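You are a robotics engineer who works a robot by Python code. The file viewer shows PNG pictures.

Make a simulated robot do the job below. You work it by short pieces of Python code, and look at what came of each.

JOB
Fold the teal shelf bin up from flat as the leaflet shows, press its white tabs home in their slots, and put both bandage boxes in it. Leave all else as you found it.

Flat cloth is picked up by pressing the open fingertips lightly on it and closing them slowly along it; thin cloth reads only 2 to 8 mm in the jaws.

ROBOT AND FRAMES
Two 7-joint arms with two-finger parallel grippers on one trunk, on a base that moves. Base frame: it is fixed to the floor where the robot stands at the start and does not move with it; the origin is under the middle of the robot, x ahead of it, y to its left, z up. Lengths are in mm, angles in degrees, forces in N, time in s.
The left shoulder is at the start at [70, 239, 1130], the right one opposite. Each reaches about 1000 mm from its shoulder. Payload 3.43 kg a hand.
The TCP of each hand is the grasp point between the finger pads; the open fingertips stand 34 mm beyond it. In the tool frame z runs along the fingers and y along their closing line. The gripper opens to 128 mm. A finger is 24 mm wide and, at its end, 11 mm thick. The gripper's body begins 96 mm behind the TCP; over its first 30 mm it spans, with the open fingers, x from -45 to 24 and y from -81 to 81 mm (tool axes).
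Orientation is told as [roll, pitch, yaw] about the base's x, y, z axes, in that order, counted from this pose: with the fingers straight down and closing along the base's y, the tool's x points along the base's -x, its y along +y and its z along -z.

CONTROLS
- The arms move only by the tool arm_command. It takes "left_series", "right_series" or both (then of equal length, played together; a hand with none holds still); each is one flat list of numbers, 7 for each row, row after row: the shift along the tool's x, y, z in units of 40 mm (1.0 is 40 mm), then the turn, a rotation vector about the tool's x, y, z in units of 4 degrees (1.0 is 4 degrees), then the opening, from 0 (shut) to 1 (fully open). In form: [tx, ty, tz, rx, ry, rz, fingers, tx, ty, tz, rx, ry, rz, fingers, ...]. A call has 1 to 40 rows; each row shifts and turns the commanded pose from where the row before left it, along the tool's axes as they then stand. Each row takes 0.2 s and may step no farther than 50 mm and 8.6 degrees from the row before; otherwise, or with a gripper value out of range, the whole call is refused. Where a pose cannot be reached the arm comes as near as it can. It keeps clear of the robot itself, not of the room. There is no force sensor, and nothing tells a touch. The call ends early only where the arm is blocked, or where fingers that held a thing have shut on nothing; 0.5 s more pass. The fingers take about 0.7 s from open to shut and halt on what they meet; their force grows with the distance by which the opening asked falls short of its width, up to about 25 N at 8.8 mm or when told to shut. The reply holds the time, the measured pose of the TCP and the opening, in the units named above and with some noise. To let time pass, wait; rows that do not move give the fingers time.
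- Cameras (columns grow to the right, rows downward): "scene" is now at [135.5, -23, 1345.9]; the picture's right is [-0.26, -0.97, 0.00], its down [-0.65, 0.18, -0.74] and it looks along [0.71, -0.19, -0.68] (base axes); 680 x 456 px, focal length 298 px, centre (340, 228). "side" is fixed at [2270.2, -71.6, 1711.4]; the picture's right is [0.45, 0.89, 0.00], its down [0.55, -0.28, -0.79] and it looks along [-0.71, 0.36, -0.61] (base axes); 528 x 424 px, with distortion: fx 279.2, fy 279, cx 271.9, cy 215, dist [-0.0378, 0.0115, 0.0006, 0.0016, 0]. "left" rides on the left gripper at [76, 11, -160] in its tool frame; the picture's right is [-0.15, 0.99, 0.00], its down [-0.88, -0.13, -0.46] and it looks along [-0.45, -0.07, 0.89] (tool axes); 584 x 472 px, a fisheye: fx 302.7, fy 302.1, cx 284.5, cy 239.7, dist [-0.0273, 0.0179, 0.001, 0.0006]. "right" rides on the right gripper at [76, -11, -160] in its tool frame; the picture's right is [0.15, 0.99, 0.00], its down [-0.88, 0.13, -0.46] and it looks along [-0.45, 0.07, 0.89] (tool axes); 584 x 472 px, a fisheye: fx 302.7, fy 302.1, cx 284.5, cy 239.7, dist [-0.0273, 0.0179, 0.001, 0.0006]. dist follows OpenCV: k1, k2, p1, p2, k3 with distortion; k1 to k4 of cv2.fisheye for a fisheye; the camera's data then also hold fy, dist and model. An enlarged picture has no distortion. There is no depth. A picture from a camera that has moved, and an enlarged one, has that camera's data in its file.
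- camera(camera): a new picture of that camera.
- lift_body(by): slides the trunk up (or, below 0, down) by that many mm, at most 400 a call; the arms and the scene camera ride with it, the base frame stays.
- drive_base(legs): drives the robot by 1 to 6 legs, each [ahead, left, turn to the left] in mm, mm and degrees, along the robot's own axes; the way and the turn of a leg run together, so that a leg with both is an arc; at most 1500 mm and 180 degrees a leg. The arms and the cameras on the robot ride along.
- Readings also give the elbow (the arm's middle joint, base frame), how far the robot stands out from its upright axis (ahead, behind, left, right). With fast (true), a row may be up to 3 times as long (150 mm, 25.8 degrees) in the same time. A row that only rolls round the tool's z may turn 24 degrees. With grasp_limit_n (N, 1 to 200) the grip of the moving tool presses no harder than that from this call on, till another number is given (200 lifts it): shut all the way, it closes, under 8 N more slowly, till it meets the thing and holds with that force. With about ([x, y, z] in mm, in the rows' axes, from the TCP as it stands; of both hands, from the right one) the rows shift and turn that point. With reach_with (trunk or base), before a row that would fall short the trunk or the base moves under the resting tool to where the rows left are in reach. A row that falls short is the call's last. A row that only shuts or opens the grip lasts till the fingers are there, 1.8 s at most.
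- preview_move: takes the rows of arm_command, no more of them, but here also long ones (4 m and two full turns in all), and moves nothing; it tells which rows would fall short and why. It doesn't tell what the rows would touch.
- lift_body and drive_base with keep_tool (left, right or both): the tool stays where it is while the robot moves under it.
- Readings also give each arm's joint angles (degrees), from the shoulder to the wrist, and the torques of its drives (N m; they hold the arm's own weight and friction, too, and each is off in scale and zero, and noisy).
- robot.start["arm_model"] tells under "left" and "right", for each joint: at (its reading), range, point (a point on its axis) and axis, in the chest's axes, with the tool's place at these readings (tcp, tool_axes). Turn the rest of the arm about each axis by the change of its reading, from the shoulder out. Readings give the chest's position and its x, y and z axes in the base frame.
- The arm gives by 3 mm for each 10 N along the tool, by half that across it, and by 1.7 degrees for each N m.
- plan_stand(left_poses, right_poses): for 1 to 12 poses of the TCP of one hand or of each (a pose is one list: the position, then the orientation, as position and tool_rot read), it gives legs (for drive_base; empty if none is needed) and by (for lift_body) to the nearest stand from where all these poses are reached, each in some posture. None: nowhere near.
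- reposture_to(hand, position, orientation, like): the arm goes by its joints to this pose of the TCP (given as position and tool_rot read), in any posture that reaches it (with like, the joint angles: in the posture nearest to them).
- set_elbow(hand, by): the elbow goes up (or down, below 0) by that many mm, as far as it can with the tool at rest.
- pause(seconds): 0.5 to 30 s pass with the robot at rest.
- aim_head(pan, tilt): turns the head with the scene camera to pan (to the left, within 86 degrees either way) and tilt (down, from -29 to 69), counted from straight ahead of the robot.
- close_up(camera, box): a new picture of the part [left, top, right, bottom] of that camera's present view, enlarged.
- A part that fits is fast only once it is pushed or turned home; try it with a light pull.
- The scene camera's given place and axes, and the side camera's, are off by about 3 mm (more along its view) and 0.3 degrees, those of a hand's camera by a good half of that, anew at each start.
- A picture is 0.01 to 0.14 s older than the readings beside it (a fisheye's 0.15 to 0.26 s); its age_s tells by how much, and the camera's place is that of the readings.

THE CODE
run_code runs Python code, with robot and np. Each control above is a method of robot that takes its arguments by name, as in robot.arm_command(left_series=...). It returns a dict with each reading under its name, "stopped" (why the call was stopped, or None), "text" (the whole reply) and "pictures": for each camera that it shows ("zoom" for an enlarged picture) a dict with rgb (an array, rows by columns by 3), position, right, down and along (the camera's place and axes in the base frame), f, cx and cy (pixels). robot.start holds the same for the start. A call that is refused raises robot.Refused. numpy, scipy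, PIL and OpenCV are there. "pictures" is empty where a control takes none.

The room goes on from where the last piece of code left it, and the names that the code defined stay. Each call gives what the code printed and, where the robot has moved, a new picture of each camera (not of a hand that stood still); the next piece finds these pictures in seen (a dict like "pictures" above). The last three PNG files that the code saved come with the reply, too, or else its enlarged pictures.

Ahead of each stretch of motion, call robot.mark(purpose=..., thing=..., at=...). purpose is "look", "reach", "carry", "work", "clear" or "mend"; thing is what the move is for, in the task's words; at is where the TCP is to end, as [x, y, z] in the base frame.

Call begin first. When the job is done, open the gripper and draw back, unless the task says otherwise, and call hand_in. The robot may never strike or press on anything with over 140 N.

Request:
begin()

```text
The code runs in /workdir/runs/start0.
time: 0.0
left_position: [554.4, 99.4, 975.7]
left_tool_rot: [0.1, 0.1, 0.1]
left_width: 128.0
left_joint angles: [86.3, 27.9, -71.6, 108.3, -88.0, 106.8, -99.8]
left_joint torques: [27.03, 3.69, 9.1, -0.06, -0.23, -0.35, 0.46]
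left_elbow: [464.5, 413.0, 1110.9]
right_position: [408.5, -326.1, 966.1]
right_tool_rot: [0.0, 0.1, 0.0]
right_width: 128.0
right_joint angles: [65.5, 61.3, -43.6, 136.7, -80.0, 115.1, -107.1]
right_joint torques: [15.58, 5.79, 9.2, 0.34, 0.08, 0.02, -0.02]
right_elbow: [284.8, -605.0, 1057.3]
trunk travel left (down, up): [-610.0, 330.0]
robot x, y, heading: [-0.7, -3.2, -0.0]
stands out: [599.0, 299.0, 486.0, 686.0]
chest position: [4.6, -1.7, 1128.9]
chest axes: [[1.0, 0.0, -0.0038], [0.0, 1.0, 0.0009], [0.0038, -0.0009, 1.0]]
head pan, tilt: [-15.2, 42.4]
at 0 s; pictures: scene, right, left, side
```

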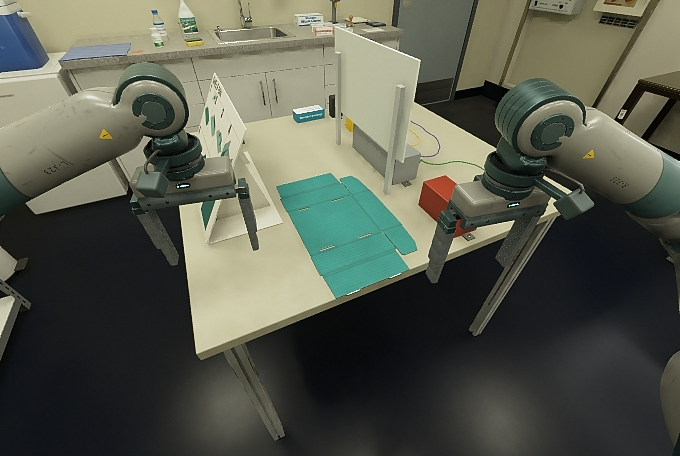

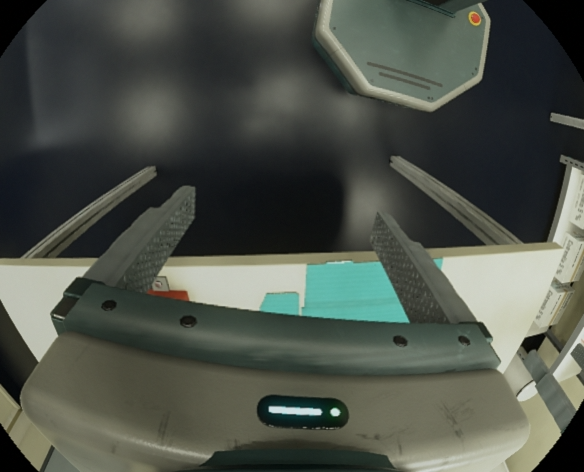

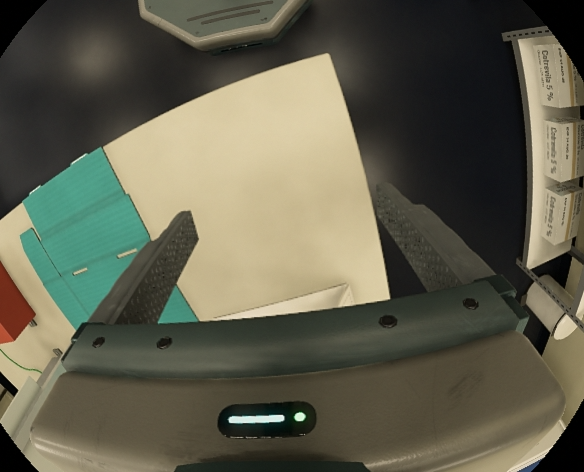

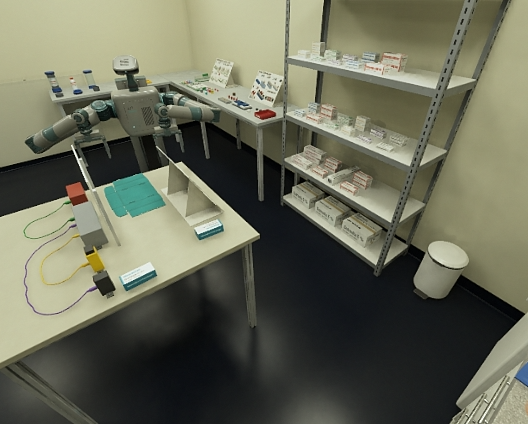

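```python
from PIL import Image
def save(p,name):
    Image.fromarray(np.asarray(p['rgb']).astype('uint8')).save(name)
r=robot.close_up(camera='scene',box=[250,155,440,310]); z1=r['pictures']['zoom']; save(z1,'a.png'); print({k:v for k,v in z1.items() if k!='rgb'}, z1['rgb'].shape)
r=robot.close_up(camera='scene',box=[170,60,310,260]); save(r['pictures']['zoom'],'b.png')
r=robot.close_up(camera='side',box=[60,140,260,310]); save(r['pictures']['zoom'],'c.png')
print(robot.start.keys())
print(robot.start['arm_model'])
```

```text
{'position': array([ 135.5,  -23. , 1345.9]), 'right': array([-2.616e-01, -9.652e-01,  1.000e-04]), 'down': array([-0.654 ,  0.1772, -0.7354]), 'along': array([ 0.7098, -0.1924, -0.6776]), 'f': 876.6, 'cx': 325.3, 'cy': 214.8, 'age_s': 0.032} (456, 680, 3)
dict_keys(['stopped', 'text', 'time', 'left_position', 'left_tool_rot', 'left_width', 'left_joint angles', 'left_joint torques', 'left_elbow', 'right_position', 'right_tool_rot', 'right_width', 'right_joint angles', 'right_joint torques', 'right_elbow', 'trunk travel left (down, up)', 'robot x, y, heading', 'stands out', 'chest position', 'chest axes', 'head pan, tilt', 'pictures', 'arm_model'])
{'left': {'at': [86.28, 27.86, -71.58, 108.35, -88.03, 106.84, -99.78], 'range': [[-66.0, 170.0], [-23.0, 147.0], [-147.0, 147.0], [2.0, 144.0], [-164.0, 164.0], [-115.0, 115.0], [-172.0, 172.0]], 'point': [[65.7, 164.4, 0.5], [65.7, 240.5, 0.4], [179.1, 300.6, -6.6], [458.8, 413.3, -13.5], [508.2, 317.6, 19.2], [545.0, 101.7, 85.9], [545.3, 101.7, 30.9]], 'axis': [[0.0, -1.0, 0.0009], [0.0611, 0.0009, 0.9981], [-0.8825, -0.4672, 0.0545], [0.0894, -0.2803, -0.9558], [-0.1606, 0.943, -0.2915], [0.9855, 0.1698, 0.0064], [-0.0066, 0.0008, 1.0]], 'slides': [False, False, False, False, False, False, False],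 'tcp': [546.5, 101.6, -150.1], 'tool_axes': [[-1.0, 0.0, -0.0066], [0.0, 1.0, -0.0008], [0.0066, -0.0008, -1.0]]}, 'right': {'at': [65.47, 61.25, -43.63, 136.72, -80.03, 115.09, -107.08], 'range': [[-66.0, 170.0], [-23.0, 147.0], [-147.0, 147.0], [2.0, 144.0], [-164.0, 164.0], [-115.0, 115.0], [-172.0, 172.0]], 'point': [[65.7, -162.2, 0.8], [65.7, -238.4, 0.8], [122.0, -351.1, -24.5], [281.2, -603.2, -70.3], [339.5, -521.6, -19.2], [399.8, -323.4, 78.0], [400.1, -323.4, 23.0]], 'axis': [[0.0, -1.0, 0.0009], [-0.4118, -0.0009, -0.9113], [0.4383, -0.8769, -0.1972], [-0.2941, -0.3473, 0.8904], [0.2632, 0.8662, 0.4247], [-0.9559, 0.2937, -0.0067], [0.0066, -0.0012, -1.0]], 'slides': [False, False, False, False, False, False, False], 'tcp': [401.3, -323.6, -158.0], 'tool_axes': [[-1.0, -0.0001, -0.0066], [-0.0001, 1.0, -0.0012], [0.0066, -0.0012, -1.0]]}}
at 0 s; pictures: a.png, b.png, c.png
```

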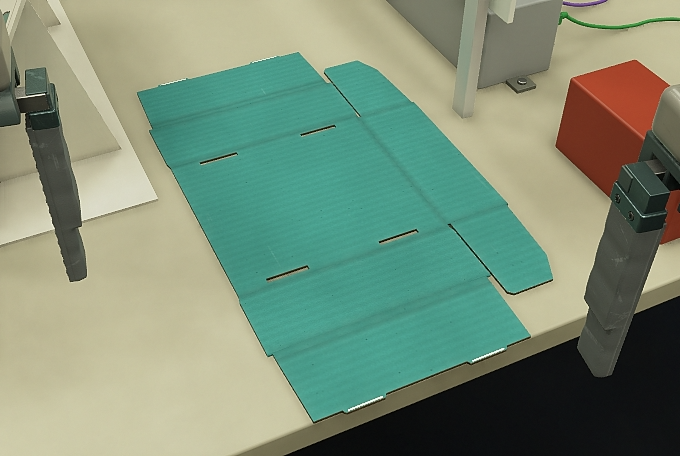

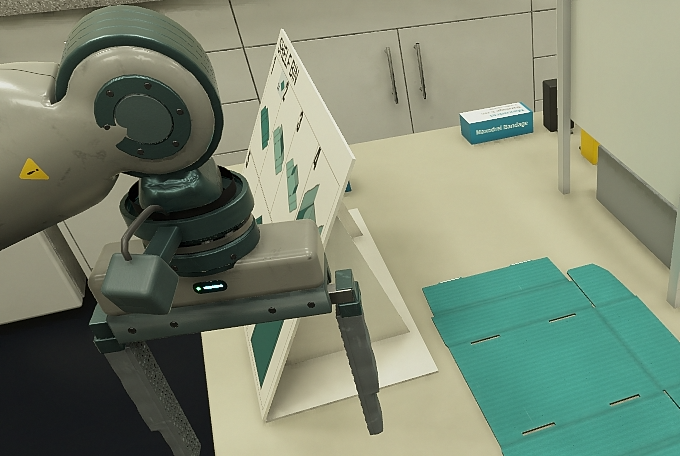

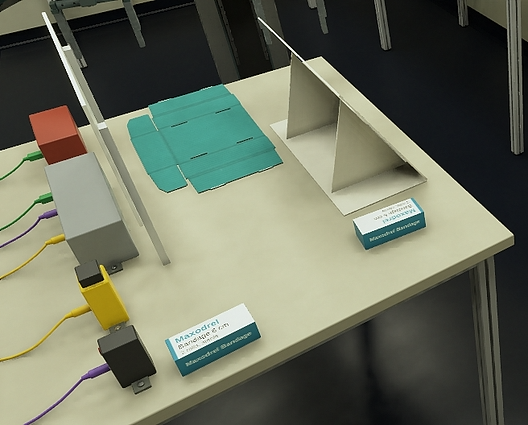

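```python
import cv2
S0=robot.start['pictures']
for k,p in S0.items():
    print(k,{a:b for a,b in p.items() if a!='rgb'})
    save(p,'s0_'+k+'.png')
r=robot.close_up(camera='scene',box=[170,65,280,170]); zl=r['pictures']['zoom'];save(zl,'a.png')
r=robot.close_up(camera='side',box=[190,40,310,140]); save(r['pictures']['zoom'],'b.png')
r=robot.close_up(camera='left',box=[0,130,220,330]); save(r['pictures']['zoom'],'c.png')
```

```text
scene {'position': array([ 135.5,  -23. , 1345.9]), 'right': array([-2.616e-01, -9.652e-01,  1.000e-04]), 'down': array([-0.654 ,  0.1772, -0.7354]), 'along': array([ 0.7098, -0.1924, -0.6776]), 'f': 298.0, 'cx': 340.0, 'cy': 228.0, 'age_s': 0.032}
right {'position': array([ 333.6, -337.2, 1126.9]), 'right': array([-1.481e-01,  9.890e-01, -2.000e-04]), 'down': array([0.8811, 0.132 , 0.4541]), 'along': array([ 0.4491,  0.067 , -0.8909]), 'f': 302.7, 'cx': 284.5, 'cy': 239.7, 'fy': 302.1, 'dist': array([-0.0273,  0.0179,  0.001 ,  0.0006]), 'model': 'fisheye', 'age_s': 0.227}
left {'position': array([ 478. ,  110.5, 1133.7]), 'right': array([1.458e-01, 9.893e-01, 2.000e-04]), 'down': array([ 0.8815, -0.13  ,  0.454 ]), 'along': array([ 0.4491, -0.0661, -0.891 ]), 'f': 302.7, 'cx': 284.5, 'cy': 239.7, 'fy': 302.1, 'dist': array([-0.0273,  0.0179,  0.001 ,  0.0006]), 'model': 'fisheye', 'age_s': 0.181}
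side {'position': array([2270.2,  -71.6, 1711.4]), 'right': array([0.4524, 0.8918, 0.    ]), 'down': array([ 0.5459, -0.2769, -0.7908]), 'along': array([-0.7052,  0.3578, -0.6121]), 'f': 279.2, 'cx': 271.9, 'cy': 215.0, 'fy': 279.0, 'dist': array([-0.0378,  0.0115,  0.0006,  0.0016,  0.    ]), 'model': 'radial', 'age_s': 0.057}
at 0 s; pictures: a.png, b.png, c.png
```

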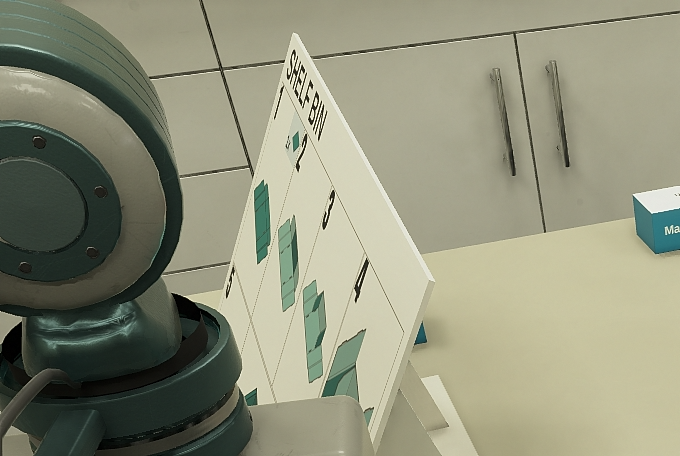

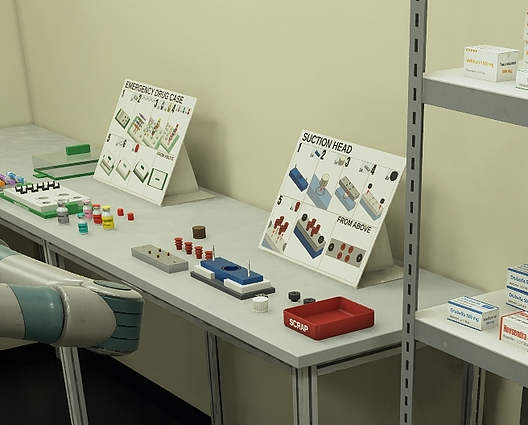

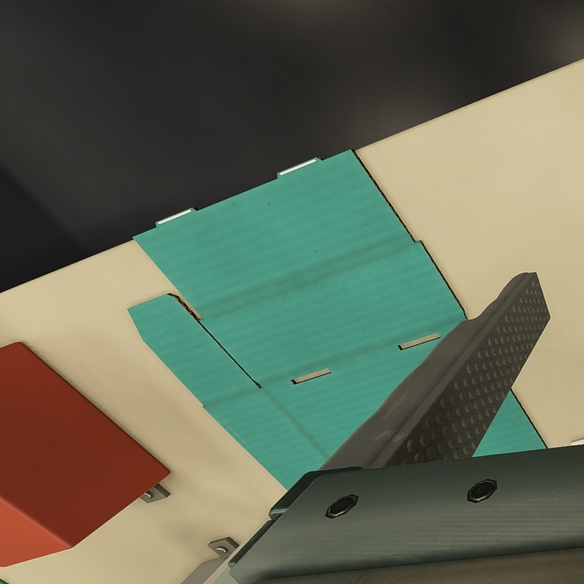

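```python
from scipy.spatial.transform import Rotation as Rot
np.set_printoptions(precision=1,suppress=True)
def camR(p):
    R=np.array([p['right'],p['down'],p['along']],float)
    u,s,vt=np.linalg.svd(R); return u@vt
def Kof(p): return np.array([[p['f'],0,p['cx']],[0,p.get('fy',p['f']),p['cy']],[0,0,1.]])
def ray(p,uv):
    uv=np.array(uv,float).reshape(-1,1,2); K=Kof(p)
    m=p.get('model')
    if m=='fisheye': n=cv2.fisheye.undistortPoints(uv,K,np.array(p['dist'],float))
    elif m=='radial': n=cv2.undistortPoints(uv,K,np.array(p['dist'],float))
    else: n=cv2.undistortPoints(uv,K,None)
    n=n.reshape(-1,2); d=np.c_[n,np.ones(len(n))]@camR(p)
    d/=np.linalg.norm(d,axis=1)[:,None]
    return d if len(d)>1 else d[0]
def proj(p,P):
    P=np.array(P,float).reshape(-1,3); c=(P-p['position'])@camR(p).T; K=Kof(p); m=p.get('model')
    if m=='fisheye':
        r=np.hypot(c[:,0],c[:,1])+1e-9; th=np.arctan2(r,c[:,2]); k=p['dist']
        td=th*(1+k[0]*th**2+k[1]*th**4+k[2]*th**6+k[3]*th**8)
        uv=np.c_[K[0,0]*td*c[:,0]/r+K[0,2],K[1,1]*td*c[:,1]/r+K[1,2]]
    elif m=='radial':
        uv=cv2.projectPoints(c.reshape(-1,1,3),np.zeros(3),np.zeros(3),K,np.array(p['dist'],float))[0].reshape(-1,2)
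    else:
        uv=np.c_[K[0,0]*c[:,0]/c[:,2]+K[0,2],K[1,1]*c[:,1]/c[:,2]+K[1,2]]
    return uv
def onz(p,uv,z):
    d=np.atleast_2d(ray(p,uv)); o=np.array(p['position']); t=(z-o[2])/d[:,2]
    P=o+d*t[:,None]; return P if len(P)>1 else P[0]
def tri(*obs):
    A=np.zeros((3,3));b=np.zeros(3)
    for p,uv in obs:
        d=ray(p,uv);M=np.eye(3)-np.outer(d,d);A+=M;b+=M@p['position']
    X=np.linalg.solve(A,b)
    return X,[round(float(np.linalg.norm(np.cross(X-p['position'],ray(p,uv)))),1) for p,uv in obs]
def zoom(cam,box,name=None):
    p=robot.close_up(camera=cam,box=[int(round(b)) for b in box])['pictures']['zoom']
    if name: save(p,name)
    return p
def top(p,z,x0,x1,y0,y1,s=1.0):
    # picture: up=+x, left=+y
    xs=np.arange(x1,x0,-1/s);ys=np.arange(y1,y0,-1/s)
    Y,X=np.meshgrid(ys,xs);uv=proj(p,np.c_[X.ravel(),Y.ravel(),np.full(X.size,z)]).astype('float32')
    return cv2.remap(np.asarray(p['rgb']).astype('uint8'),uv[:,0].reshape(X.shape),uv[:,1].reshape(X.shape),cv2.INTER_CUBIC)
zL=zoom('left',[0,130,220,330]); zS=zoom('side',[60,140,260,310])
print(tri((z1,(314,422)),(zL,(353,150))))
print(tri((z1,(530,336)),(zL,(133,237))))
print(tri((z1,(552,279)),(zL,(128,309))))
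print(tri((z1,(137,92)),(zS,(283,162))))
print(tri((z1,(298,52)),(zS,(198,193))))
print(tri((S0['scene'],(197,354)),(S0['left'],(329,54)),(zS,(321,57))))
```

```text
(array([ 483.2, -109.2,  816.6]), [0.4, 0.4])
(array([ 515. , -290.4,  818. ]), [1.2, 1.2])
(array([ 566.3, -334. ,  817.5]), [1.3, 1.3])
(array([907.7, -31.3, 828.5]), [0.6, 0.6])
(array([ 940. , -210.1,  827.3]), [0.0, 0.0])
(array([433.4, 159.2, 825.7]), [3.4, 4.3, 2.7])
at 0 s; pictures: 008_zoom.png, 009_zoom.png
```

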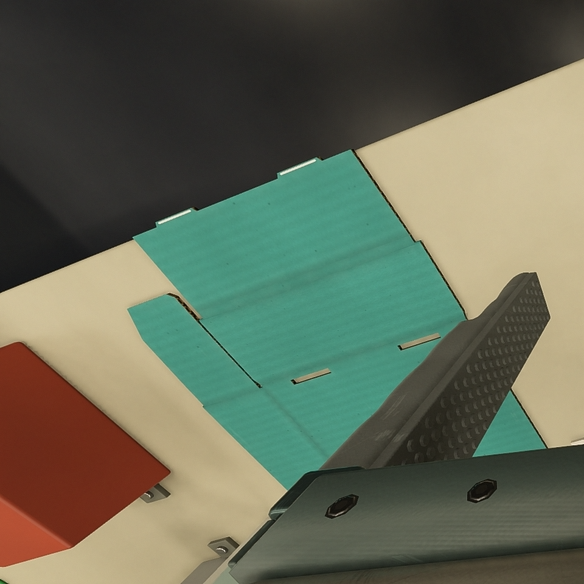

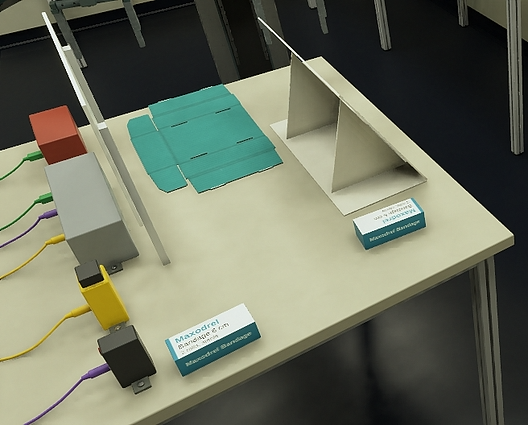

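```python
def grid(im,x0,x1,y0,y1,s,step=100):
    im=im.copy()
    for x in range(int(np.ceil(x0/step))*step,int(x1),step):
        v=int((x1-x)*s); cv2.line(im,(0,v),(im.shape[1],v),(255,0,0),1); cv2.putText(im,str(x),(2,v-2),0,0.4,(255,255,0),1)
    for y in range(int(np.ceil(y0/step))*step,int(y1),step):
        u=int((y1-y)*s); cv2.line(im,(u,0),(u,im.shape[0]),(255,0,0),1); cv2.putText(im,str(y),(u+2,12),0,0.4,(255,255,0),1)
    return im
a=(300,1600,-900,500)
Image.fromarray(grid(top(S0['scene'],820,*a,0.7),*a,0.7)).save('a.png')
Image.fromarray(grid(top(S0['side'],820,*a,0.7),*a,0.7)).save('b.png')
a=(-1200,2200,-1200,2400)
Image.fromarray(grid(top(S0['side'],0,*a,0.25),*a,0.25,200)).save('c.png')
```

```text
at 0 s; pictures: a.png, b.png, c.png
```

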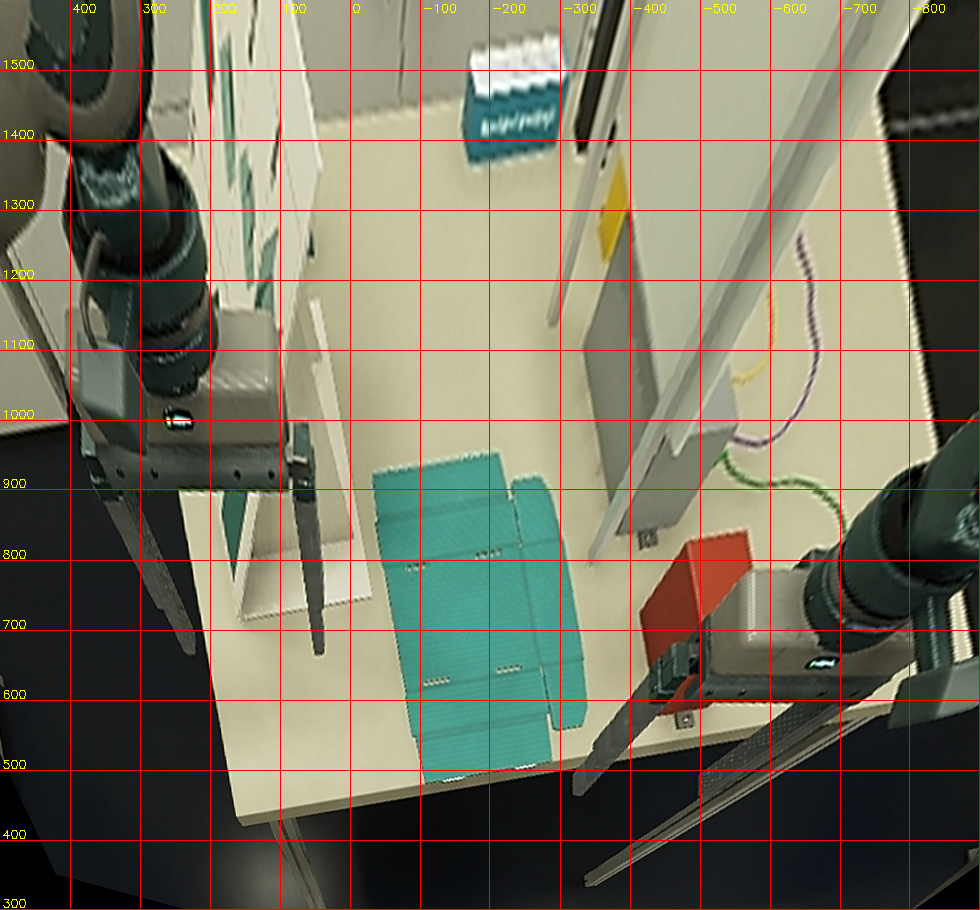

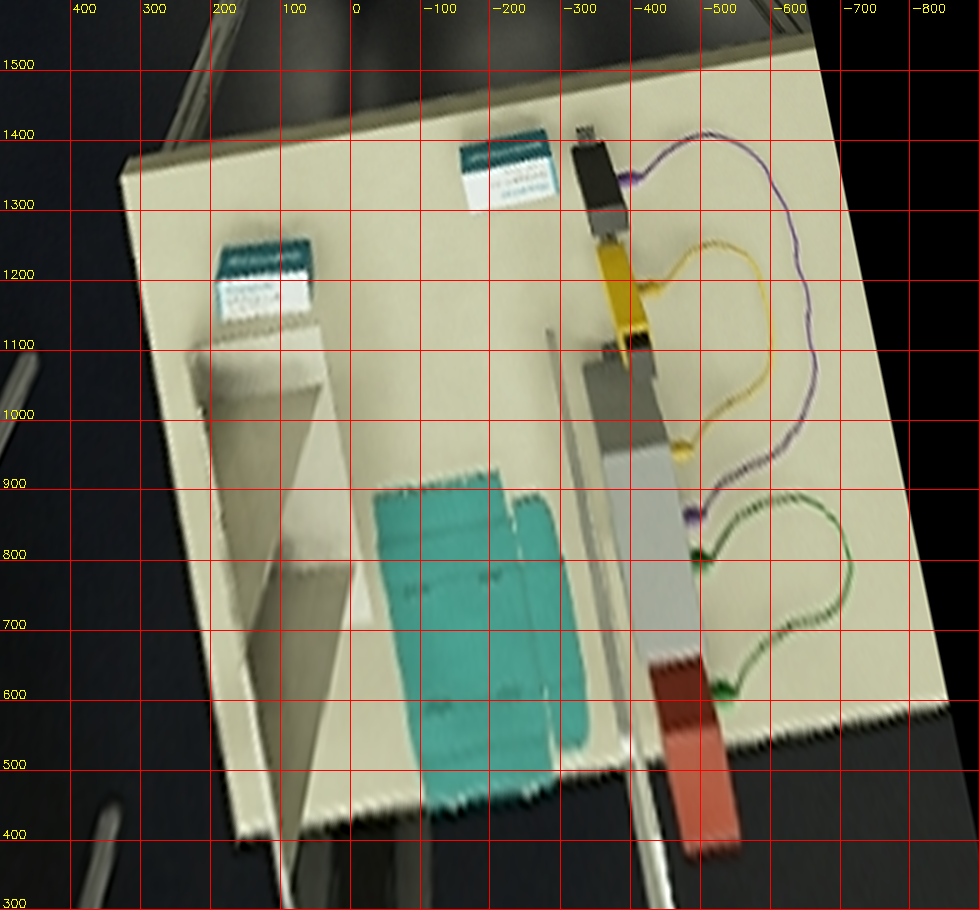

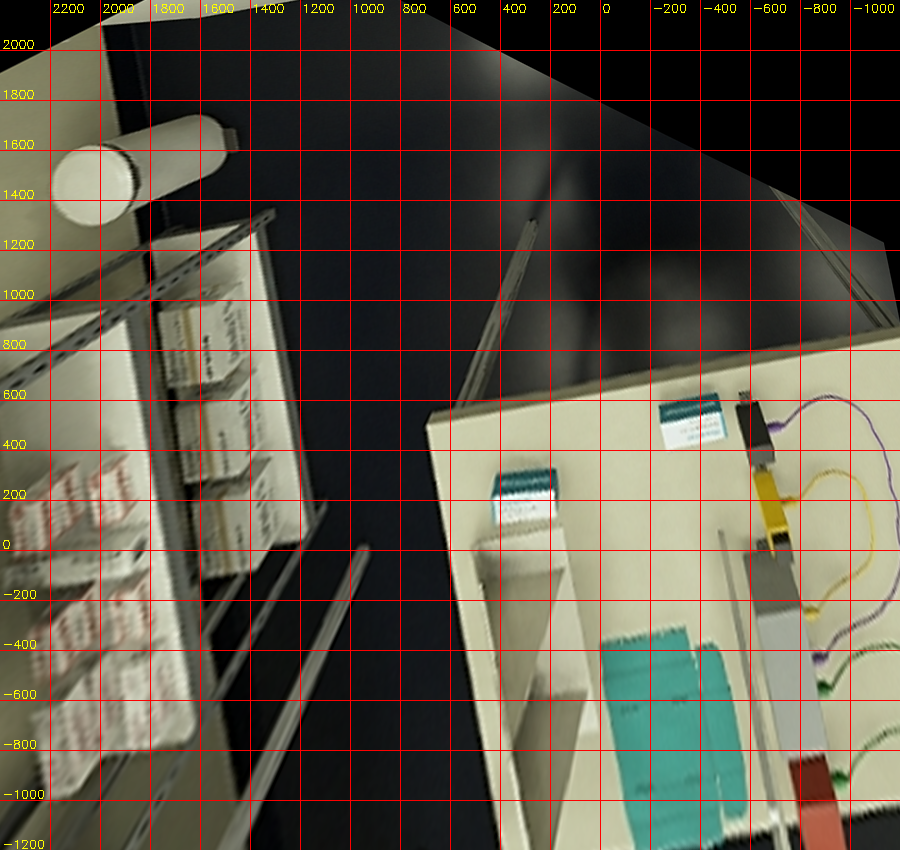

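```python
A,e=tri((zl,(295,33)),(zS,(378,129)));print(A,e)
A,e=tri((zl,(432,280)),(zS,(259,18)));print(A,e)
zb=zoom('scene',[170,60,310,260])
print(onz(zb,[(266,420),(437,371),(357,208)],828))
print(onz(zS,[(427,180),(344,215),(271,124)],828))
z2=zoom('scene',[320,220,430,305],'a.png')
z3=zoom('scene',[270,160,383,236],'b.png')
z4=zoom('side',[95,160,175,225],'c.png')
```

```text
[1256.3  108.2 1066.7] [14.9, 14.9]
[ 729.2    8.7 1090.2] [0.6, 0.6]
[[ 705.9  154.7  828. ]
 [ 736.9  -30.3  828. ]
 [1153.5   42.5  828. ]]
[[1115.2  233.3  828. ]
 [1151.    45.5  828. ]
 [ 732.1  -27.7  828. ]]
at 0 s; pictures: a.png, b.png, c.png
```

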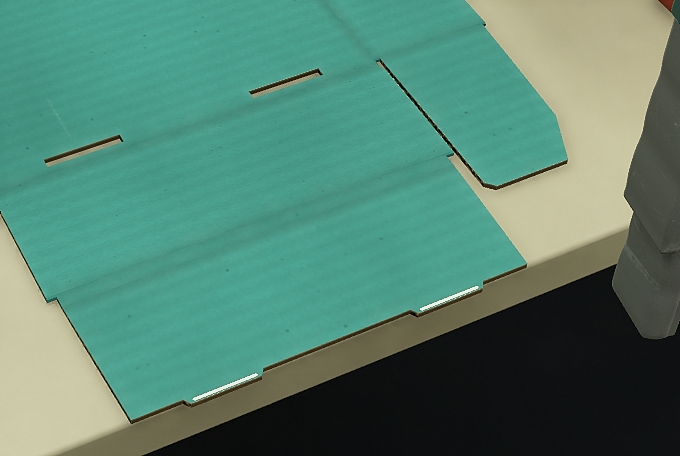

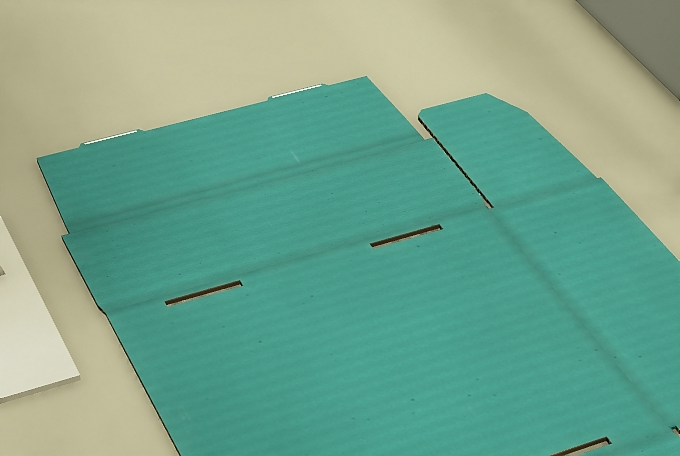

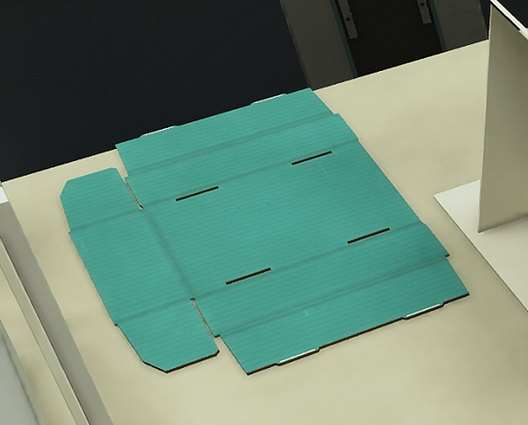

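```python
LB0=np.array([1119,233,830.]);LB1=np.array([703,158,830.]);LUP=np.array([727,11,1091.])-LB1
def leaf(p,s=2.5):
    us=np.linspace(-0.05,1.05,int(460*s));vs=np.linspace(1.05,-0.05,int(330*s))
    U,V=np.meshgrid(us,vs);P=LB0+U.reshape(-1,1)*(LB1-LB0)+V.reshape(-1,1)*LUP
    uv=proj(p,P).astype('float32')
    return cv2.remap(np.asarray(p['rgb']).astype('uint8'),uv[:,0].reshape(U.shape),uv[:,1].reshape(U.shape),cv2.INTER_CUBIC)
ims=[leaf(zoom('scene',[165,y,278,y+76])) for y in (68,120,172)]
Image.fromarray(np.max(ims,axis=0)).save('a.png')
```

```text
at 0 s; pictures: a.png
```

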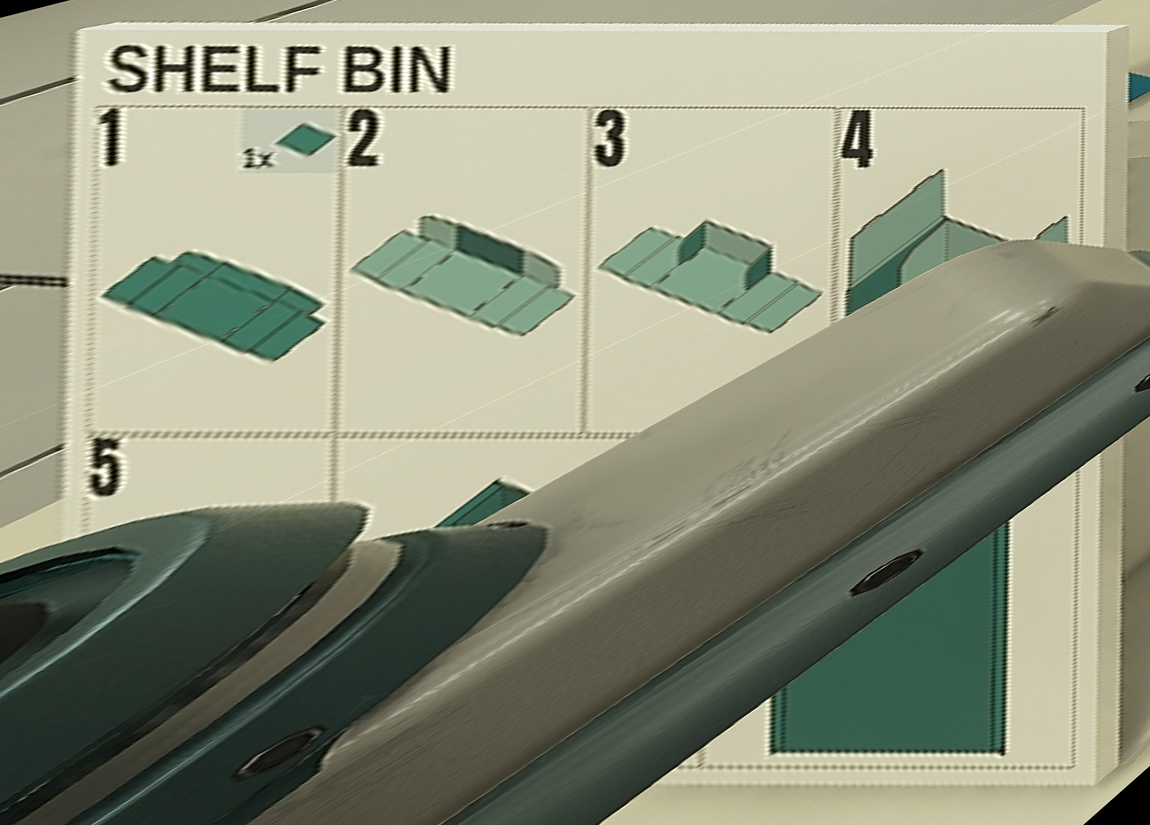

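```python
zR=zoom('right',[250,200,450,330],'a.png')
zL2=zoom('left',[10,135,140,265],'b.png')
zR2=zoom('right',[290,0,510,130],'c.png')
```

```text
at 0 s; pictures: a.png, b.png, c.png
```

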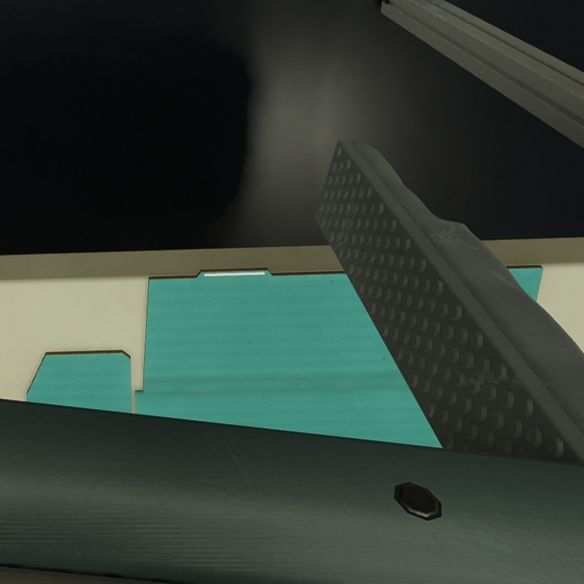

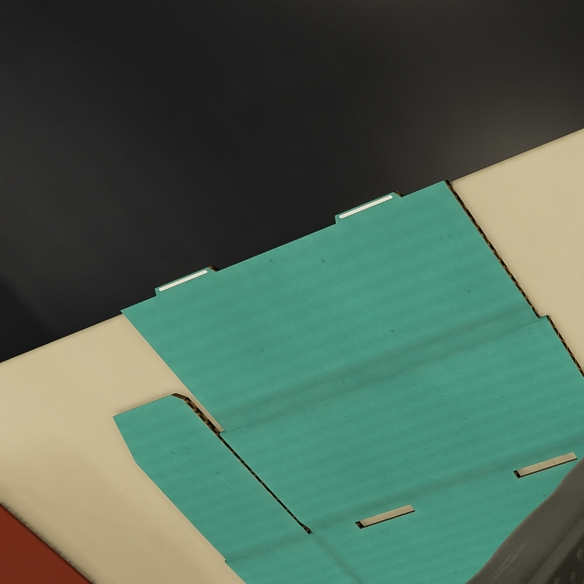

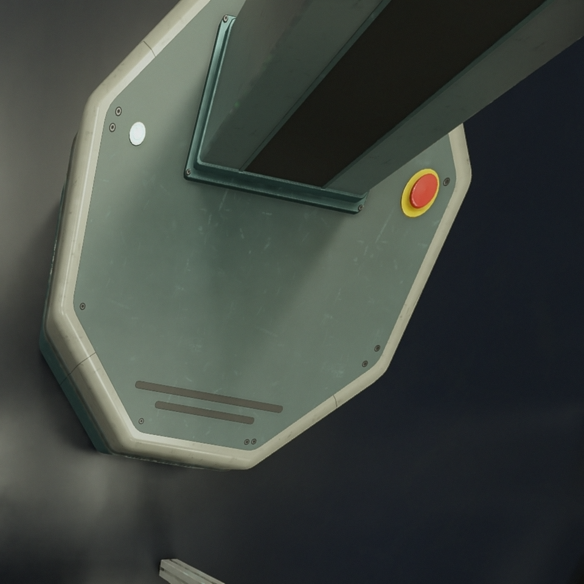

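```python
obs={'nl':[(zR,(543,267.5)),(zL2,(445,181)),(z2,(132,420)),(z4,(310,88))],
'nr':[(zR,(149,280)),(zL2,(121,311)),(z2,(526,264)),(z4,(115,143))],
'ear':[(zR,(46,354)),(zL2,(112,416)),(z2,(567,160)),(z4,(67,180))]}
for k,o in obs.items():
    print(k,tri(*o),tri(*o[:2]),tri(*o[2:]),tri(o[0],o[3]))
print(onz(zR2,[(120,450),(250,465),(380,375),(55,325),(465,165),(90,105)],250))
a=(460,960,-360,0)
im=np.max([top(zoom('scene',[270,y,383,y+76]),828,*a,2) for y in (160,)]+[top(z1,828,*a,2)],axis=0)
Image.fromarray(top(z1,828,*a,2)).save('a.png')
Image.fromarray(top(z4,828,*a,2)).save('b.png')
```

```text
nl (array([ 479.8, -107.4,  827.2]), [2.2, 4.6, 3.1, 4.6]) (array([ 483. , -106.1,  823.1]), [0.1, 0.1]) (array([ 474.6, -107.7,  829.5]), [0.7, 0.7]) (array([ 479.3, -109.8,  830.8]), [1.8, 1.8])
nr (array([ 511.2, -284.8,  828.6]), [1.8, 5.3, 4.2, 5.0]) (array([ 515.2, -283.4,  825.1]), [0.0, 0.0]) (array([ 505.6, -285.9,  829.7]), [2.0, 2.0]) (array([ 510.4, -286. ,  833.2]), [1.2, 1.2])
ear (array([ 560.7, -327.2,  827.8]), [2.3, 4.8, 3.8, 4.6]) (array([ 564.1, -325. ,  825.3]), [0.4, 0.4]) (array([ 556.2, -329.1,  828.5]), [1.7, 1.7]) (array([ 559.6, -327.6,  831.1]), [2.5, 2.5])
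[[ 279.1 -121.6  250. ]
 [ 267.8  108.9  250. ]
 [ 113.9  263.5  250. ]
 [ 129.  -268.2  250. ]
 [-124.4  251.1  250. ]
 [-102.2 -271.2  250. ]]
at 0 s; pictures: a.png, b.png
```

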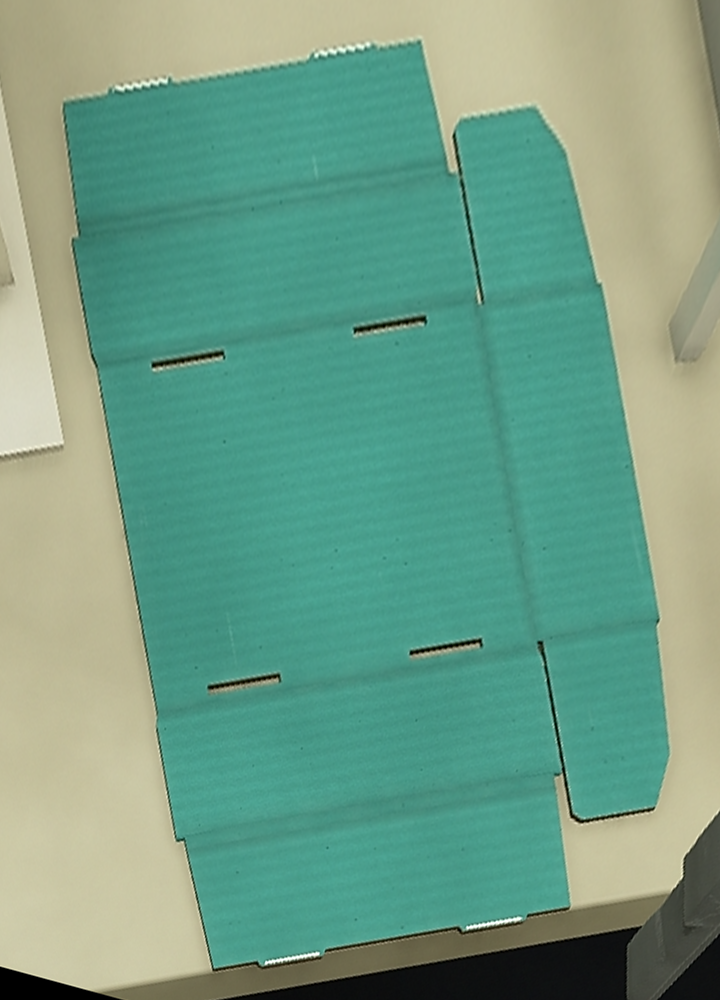

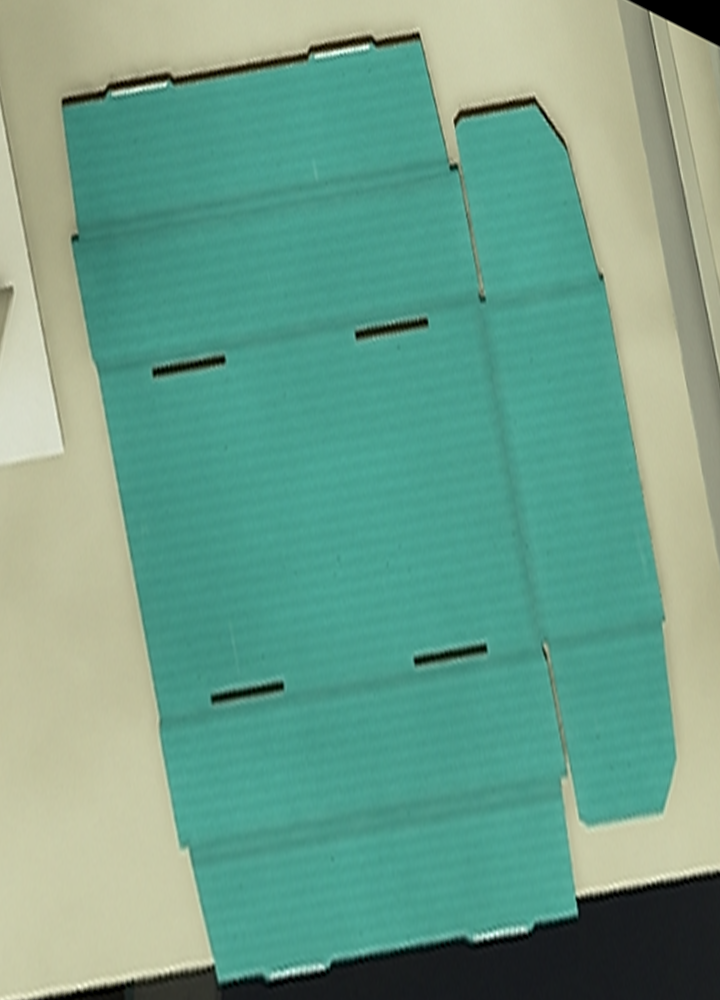

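```python
L=[('far-left',z3,(37,158),(469,293)),('far-right',z3,(367,76),(247,372)),('fwall-l',z3,(62,236),(452,253)),('fwall-r',z3,(434,138),(215,335)),
('ffloor-l',z3,(106,313),(420,221)),('ffloor-r',z3,(492,207),(192,299)),('fear1',z3,(420,110),(219,350)),('fear2',z3,(486,93),(167,370)),('fear3',z3,(528,112),(142,360)),('fback',z3,(600,178),(114,324)),
('near-left',z2,(132,420),(310,88)),('near-right',z2,(526,264),(115,143)),('nwall-l',z2,(49,301),(339,113)),('nwall-r',z2,(453,154),(124,178)),('nfloor-r',z2,(379,61),(142,208)),('near1',z2,(497,186),(113,168)),('near2',z2,(567,160),(67,180)),('near3',z2,(556,112),(61,196)),('nback',z2,(486,23),(68,232))]
th=np.radians(10.1);U=np.array([np.cos(th),np.sin(th),0]);V=np.array([-np.sin(th),np.cos(th),0]);Z=np.array([0,0,1.])
for n,p,a,b in L:
    X,e=tri((p,a),(z4,b));print(n,X,e,'uv',round(X@U,1),round(X@V,1))
zoom('side',[100,175,140,215],'a.png');zoom('scene',[365,210,430,262],'b.png');zoom('scene',[272,165,365,225],'c.png')
for n,P in dict(leafbase=[735,-29,0],leafbase2=[1152,44,0],leaftop=[729,9,0],leaffront=[705,156,0],corner=[425,160,0],farcorner=[1362,323,0]).items(): print(n,np.dot(P,U).round(),np.dot(P,V).round())
P=onz(z1,[(453,110),(462,118),(473,115)],825);print(P@U,P@V)
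P=onz(z1,[(556,146),(478,88),(508,92)],825);print(P@U,P@V)
```

```text
far-left [908.3 -31.2 827.9] [0.8, 0.8] uv 888.7 -189.9
far-right [ 938.9 -210.   827.7] [0.8, 0.8] uv 887.5 -371.4
fwall-l [839.8 -34.5 828. ] [1.8, 1.8] uv 820.7 -181.3
fwall-r [ 873.4 -229.   827.4] [0.9, 0.9] uv 819.7 -378.6
ffloor-l [775.7 -49.1 828.9] [0.3, 0.3] uv 755.0 -184.3
ffloor-r [ 809.6 -241.5  827. ] [0.1, 0.1] uv 754.7 -379.7
fear1 [ 898.4 -228.   828.6] [1.3, 1.3] uv 844.5 -382.0
fear2 [ 906.7 -267.   827.5] [0.7, 0.7] uv 845.8 -421.9
fear3 [ 883.7 -283.6  827.6] [0.1, 0.1] uv 820.3 -434.2
fback [ 819.1 -301.2  827. ] [0.6, 0.6] uv 753.6 -440.2
near-left [ 474.6 -107.7  829.5] [0.7, 0.7] uv 448.3 -189.3
near-right [ 505.6 -285.9  829.7] [2.0, 2.0] uv 447.6 -370.2
nwall-l [538.8 -88.9 828.8] [0.0, 0.0] uv 514.9 -182.1
nwall-r [ 573.6 -282.2  827.3] [1.5, 1.5] uv 515.3 -378.4
nfloor-r [ 637.9 -270.8  828. ] [0.6, 0.6] uv 580.6 -378.4
near1 [ 550.  -291.5  828. ] [0.4, 0.4] uv 490.3 -383.5
near2 [ 556.2 -329.1  828.5] [1.7, 1.7] uv 489.8 -421.5
near3 [ 584.1 -335.8  829. ] [0.5, 0.5] uv 516.1 -433.0
nback [ 650.4 -331.5  827.4] [1.0, 1.0] uv 582.2 -440.4
leafbase 719.0 -157.0
leafbase2 1142.0 -159.0
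leaftop 719.0 -119.0
leaffront 721.0 30.0
corner 446.0 83.0
farcorner 1398.0 79.0
[726.7 711.2 710.8] [-470.6 -471.7 -484.3]
[634.3 748.9 729.5] [-529.3 -514.5 -538.6]
at 0 s; pictures: a.png, b.png, c.png
```

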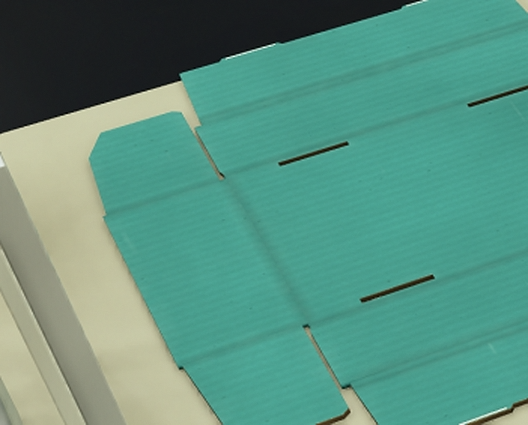

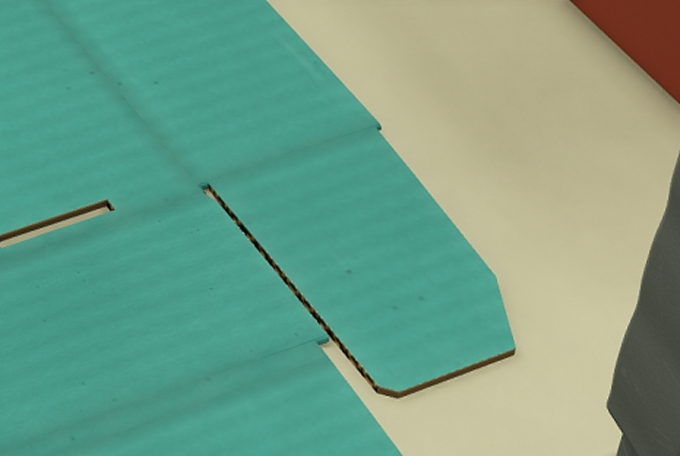

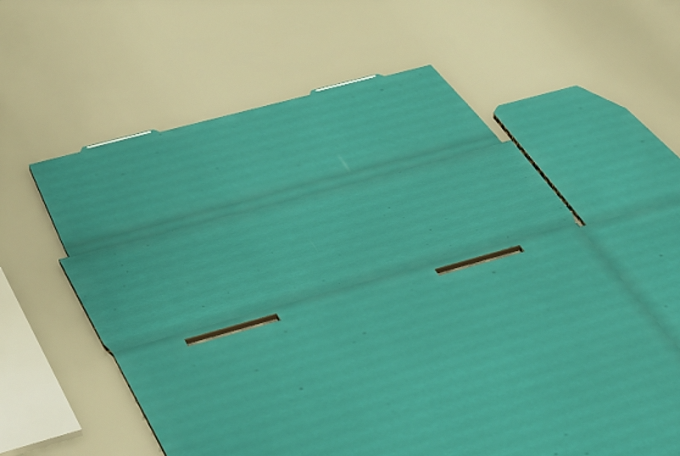

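```python
g1=zoom('scene',[400,130,610,290],'a.png');g2=zoom('scene',[100,120,300,275],'b.png');g3=zoom('side',[40,90,200,175],'c.png')
```

```text
at 0 s; pictures: a.png, b.png, c.png
```

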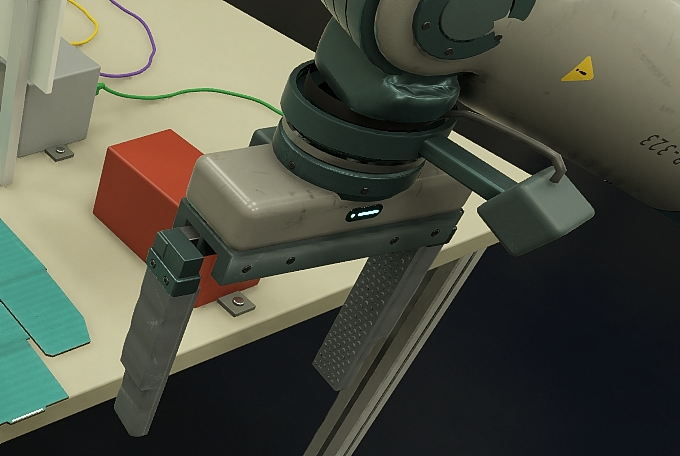

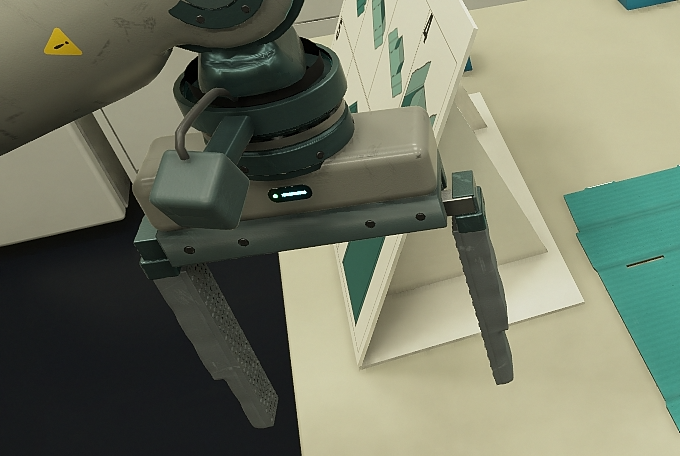

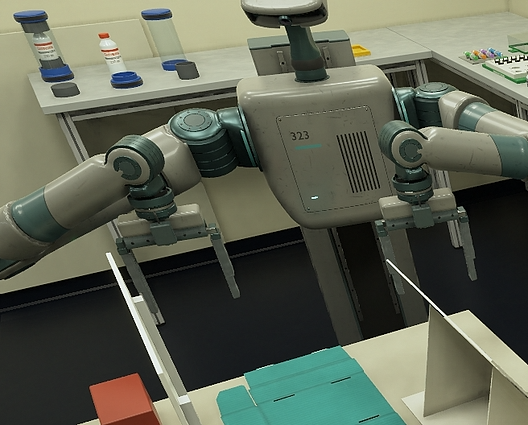

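```python
g4=zoom('right',[80,160,230,310],'a.png');g5=zoom('scene',[405,205,475,290],'b.png');g6=zoom('right',[345,190,485,330],'c.png')
```

```text
at 0 s; pictures: a.png, b.png, c.png
```

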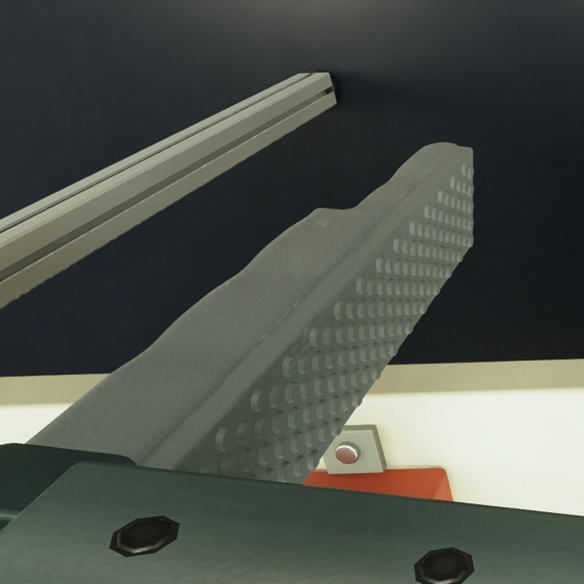

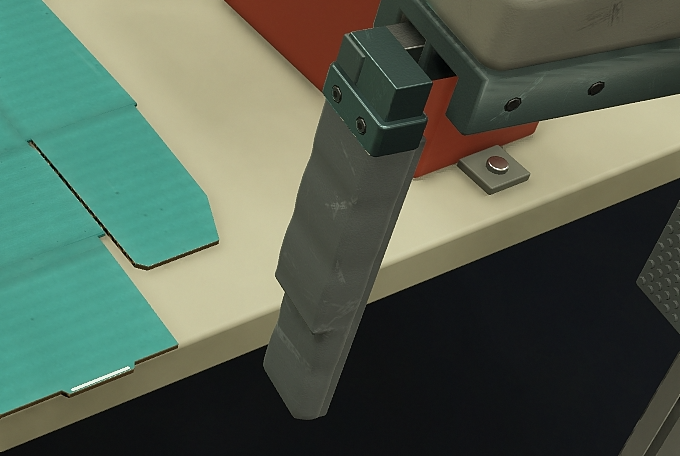

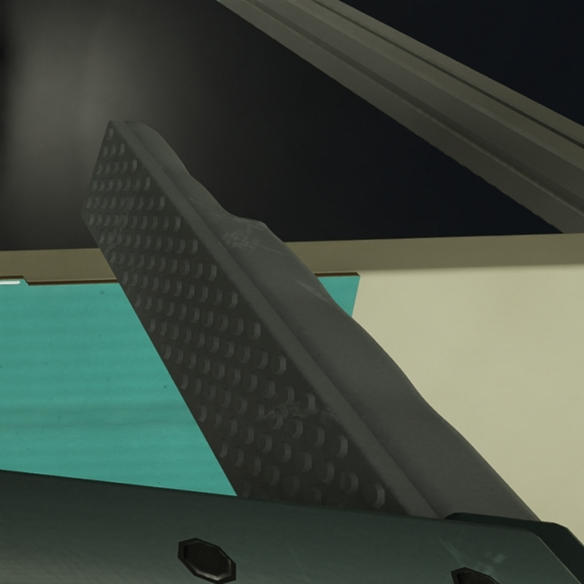

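```python
def T(P):
    P=np.array(P,float); return np.stack([P@U,P@V,P[...,2]],-1)
def B(u,v,z): return u*U+v*V+z*Z
w1=zoom('scene',[320,15,480,200],'a.png')
for n,o in dict(wbtop=[(S0['scene'],(420,59)),(g3,(109,254))],wbbot=[(g1,(48,92)),(g3,(160,323))],red1=[(g1,(106,147)),(g3,(138,375))],red2=[(g1,(170,129)),(g3,(80,390))]).items():
    X,e=tri(*o);print(n,T(X),e)
X,e=tri((g1,(106,147)),(zS,(82,135)));print('red far-left top',T(X),e)
print('red near-left top',T(onz(zS,(66,105),X[2])))
print('post far',T(onz(zS,(166,264),825)), 'box1',T(onz(zS,[(363,250),(426,225)],825)),'box2',T(onz(zS,[(182,376),(261,338)],825)))
print('black',T(onz(zS,[(124,388),(156,373)],825)))
print('legs',T(onz(S0['scene'],[(279,437),(475,333)],0)),T(onz(S0['side'],(252,326),0)))
print('edge by right cam',T(onz(zR,[(5,279),(140,277),(580,265)],824)))
print('edge by left cam',T(onz(zL2,[(2,362),(118,317),(582,129)],824)))
R0=np.diag([-1.,1,-1])
def rpy2R(rpy): return Rot.from_euler('xyz',rpy,degrees=True).as_matrix()@R0
def R2rpy(R): return Rot.from_matrix(R@R0).as_euler('xyz',degrees=True)
st=robot.start
for h,g in (('right',g1),('left',g2)):
    R=rpy2R(st[h+'_tool_rot']);p=np.array(st[h+'_position'])
    for c in [(-12,-64,34),(12,-64,34),(-12,64,34),(12,64,34)]: print(h,c,proj(g,p+R@c))
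R=rpy2R(st['right_tool_rot']);p=np.array(st['right_position'])
for c in [(-12,-64,34),(12,-64,34)]: print(proj(g4,p+R@c))
for c in [(-12,64,34),(12,64,34)]: print(proj(g6,p+R@c))
print(robot.preview_move(left_series=[0,0,0,0,0,0,1])['text'])
```

```text
wbtop [ 681.7 -488.9 1185. ] [1.0, 1.0]
wbbot [ 599.3 -446.  1014.6] [24.7, 24.7]
red1 [ 598.7 -511.9  941.1] [18.8, 18.8]
red2 [ 603.1 -591.   939.7] [23.8, 23.8]
red far-left top [ 635.3 -524.9  901.2] [2.6, 2.6]
red near-left top [ 476.1 -530.4  901.2]
post far [1071.1 -478.9  825. ] box1 [[1256.1 -170.2  825. ]
 [1264.3  -38.9  825. ]] box2 [[1352.1 -521.9  825. ]
 [1351.2 -397.3  825. ]]
black [[1321.7 -599.1  825. ]
 [1321.5 -553.   825. ]]
legs [[ 493.2   37.     0. ]
 [ 496.9 -939.7    0. ]] [1339.    31.1    0. ]
edge by right cam [[ 455.8 -435.4  824. ]
 [ 456.5 -373.4  824. ]
 [ 455.6 -173.3  824. ]]
edge by left cam [[ 458.8 -447.6  824. ]
 [ 459.2 -374.5  824. ]
 [ 457.8 -120.8  824. ]]
right (-12, -64, 34) [[299.2 360.5]]
right (12, -64, 34) [[322.8 387.9]]
right (-12, 64, 34) [[120.7 400.7]]
right (12, 64, 34) [[139.5 430.8]]
left (-12, -64, 34) [[491.  357.6]]
left (12, -64, 34) [[493.  383.7]]
left (-12, 64, 34) [[280.  395.9]]
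left (12, 64, 34) [[275.2 424.5]]
[[468.5 229.1]]
[[469.3 129.6]]
[[ 74.5 201.5]]
[[104.7 104.5]]
every row is in reach
at 0 s; pictures: scene, side, a.png
```

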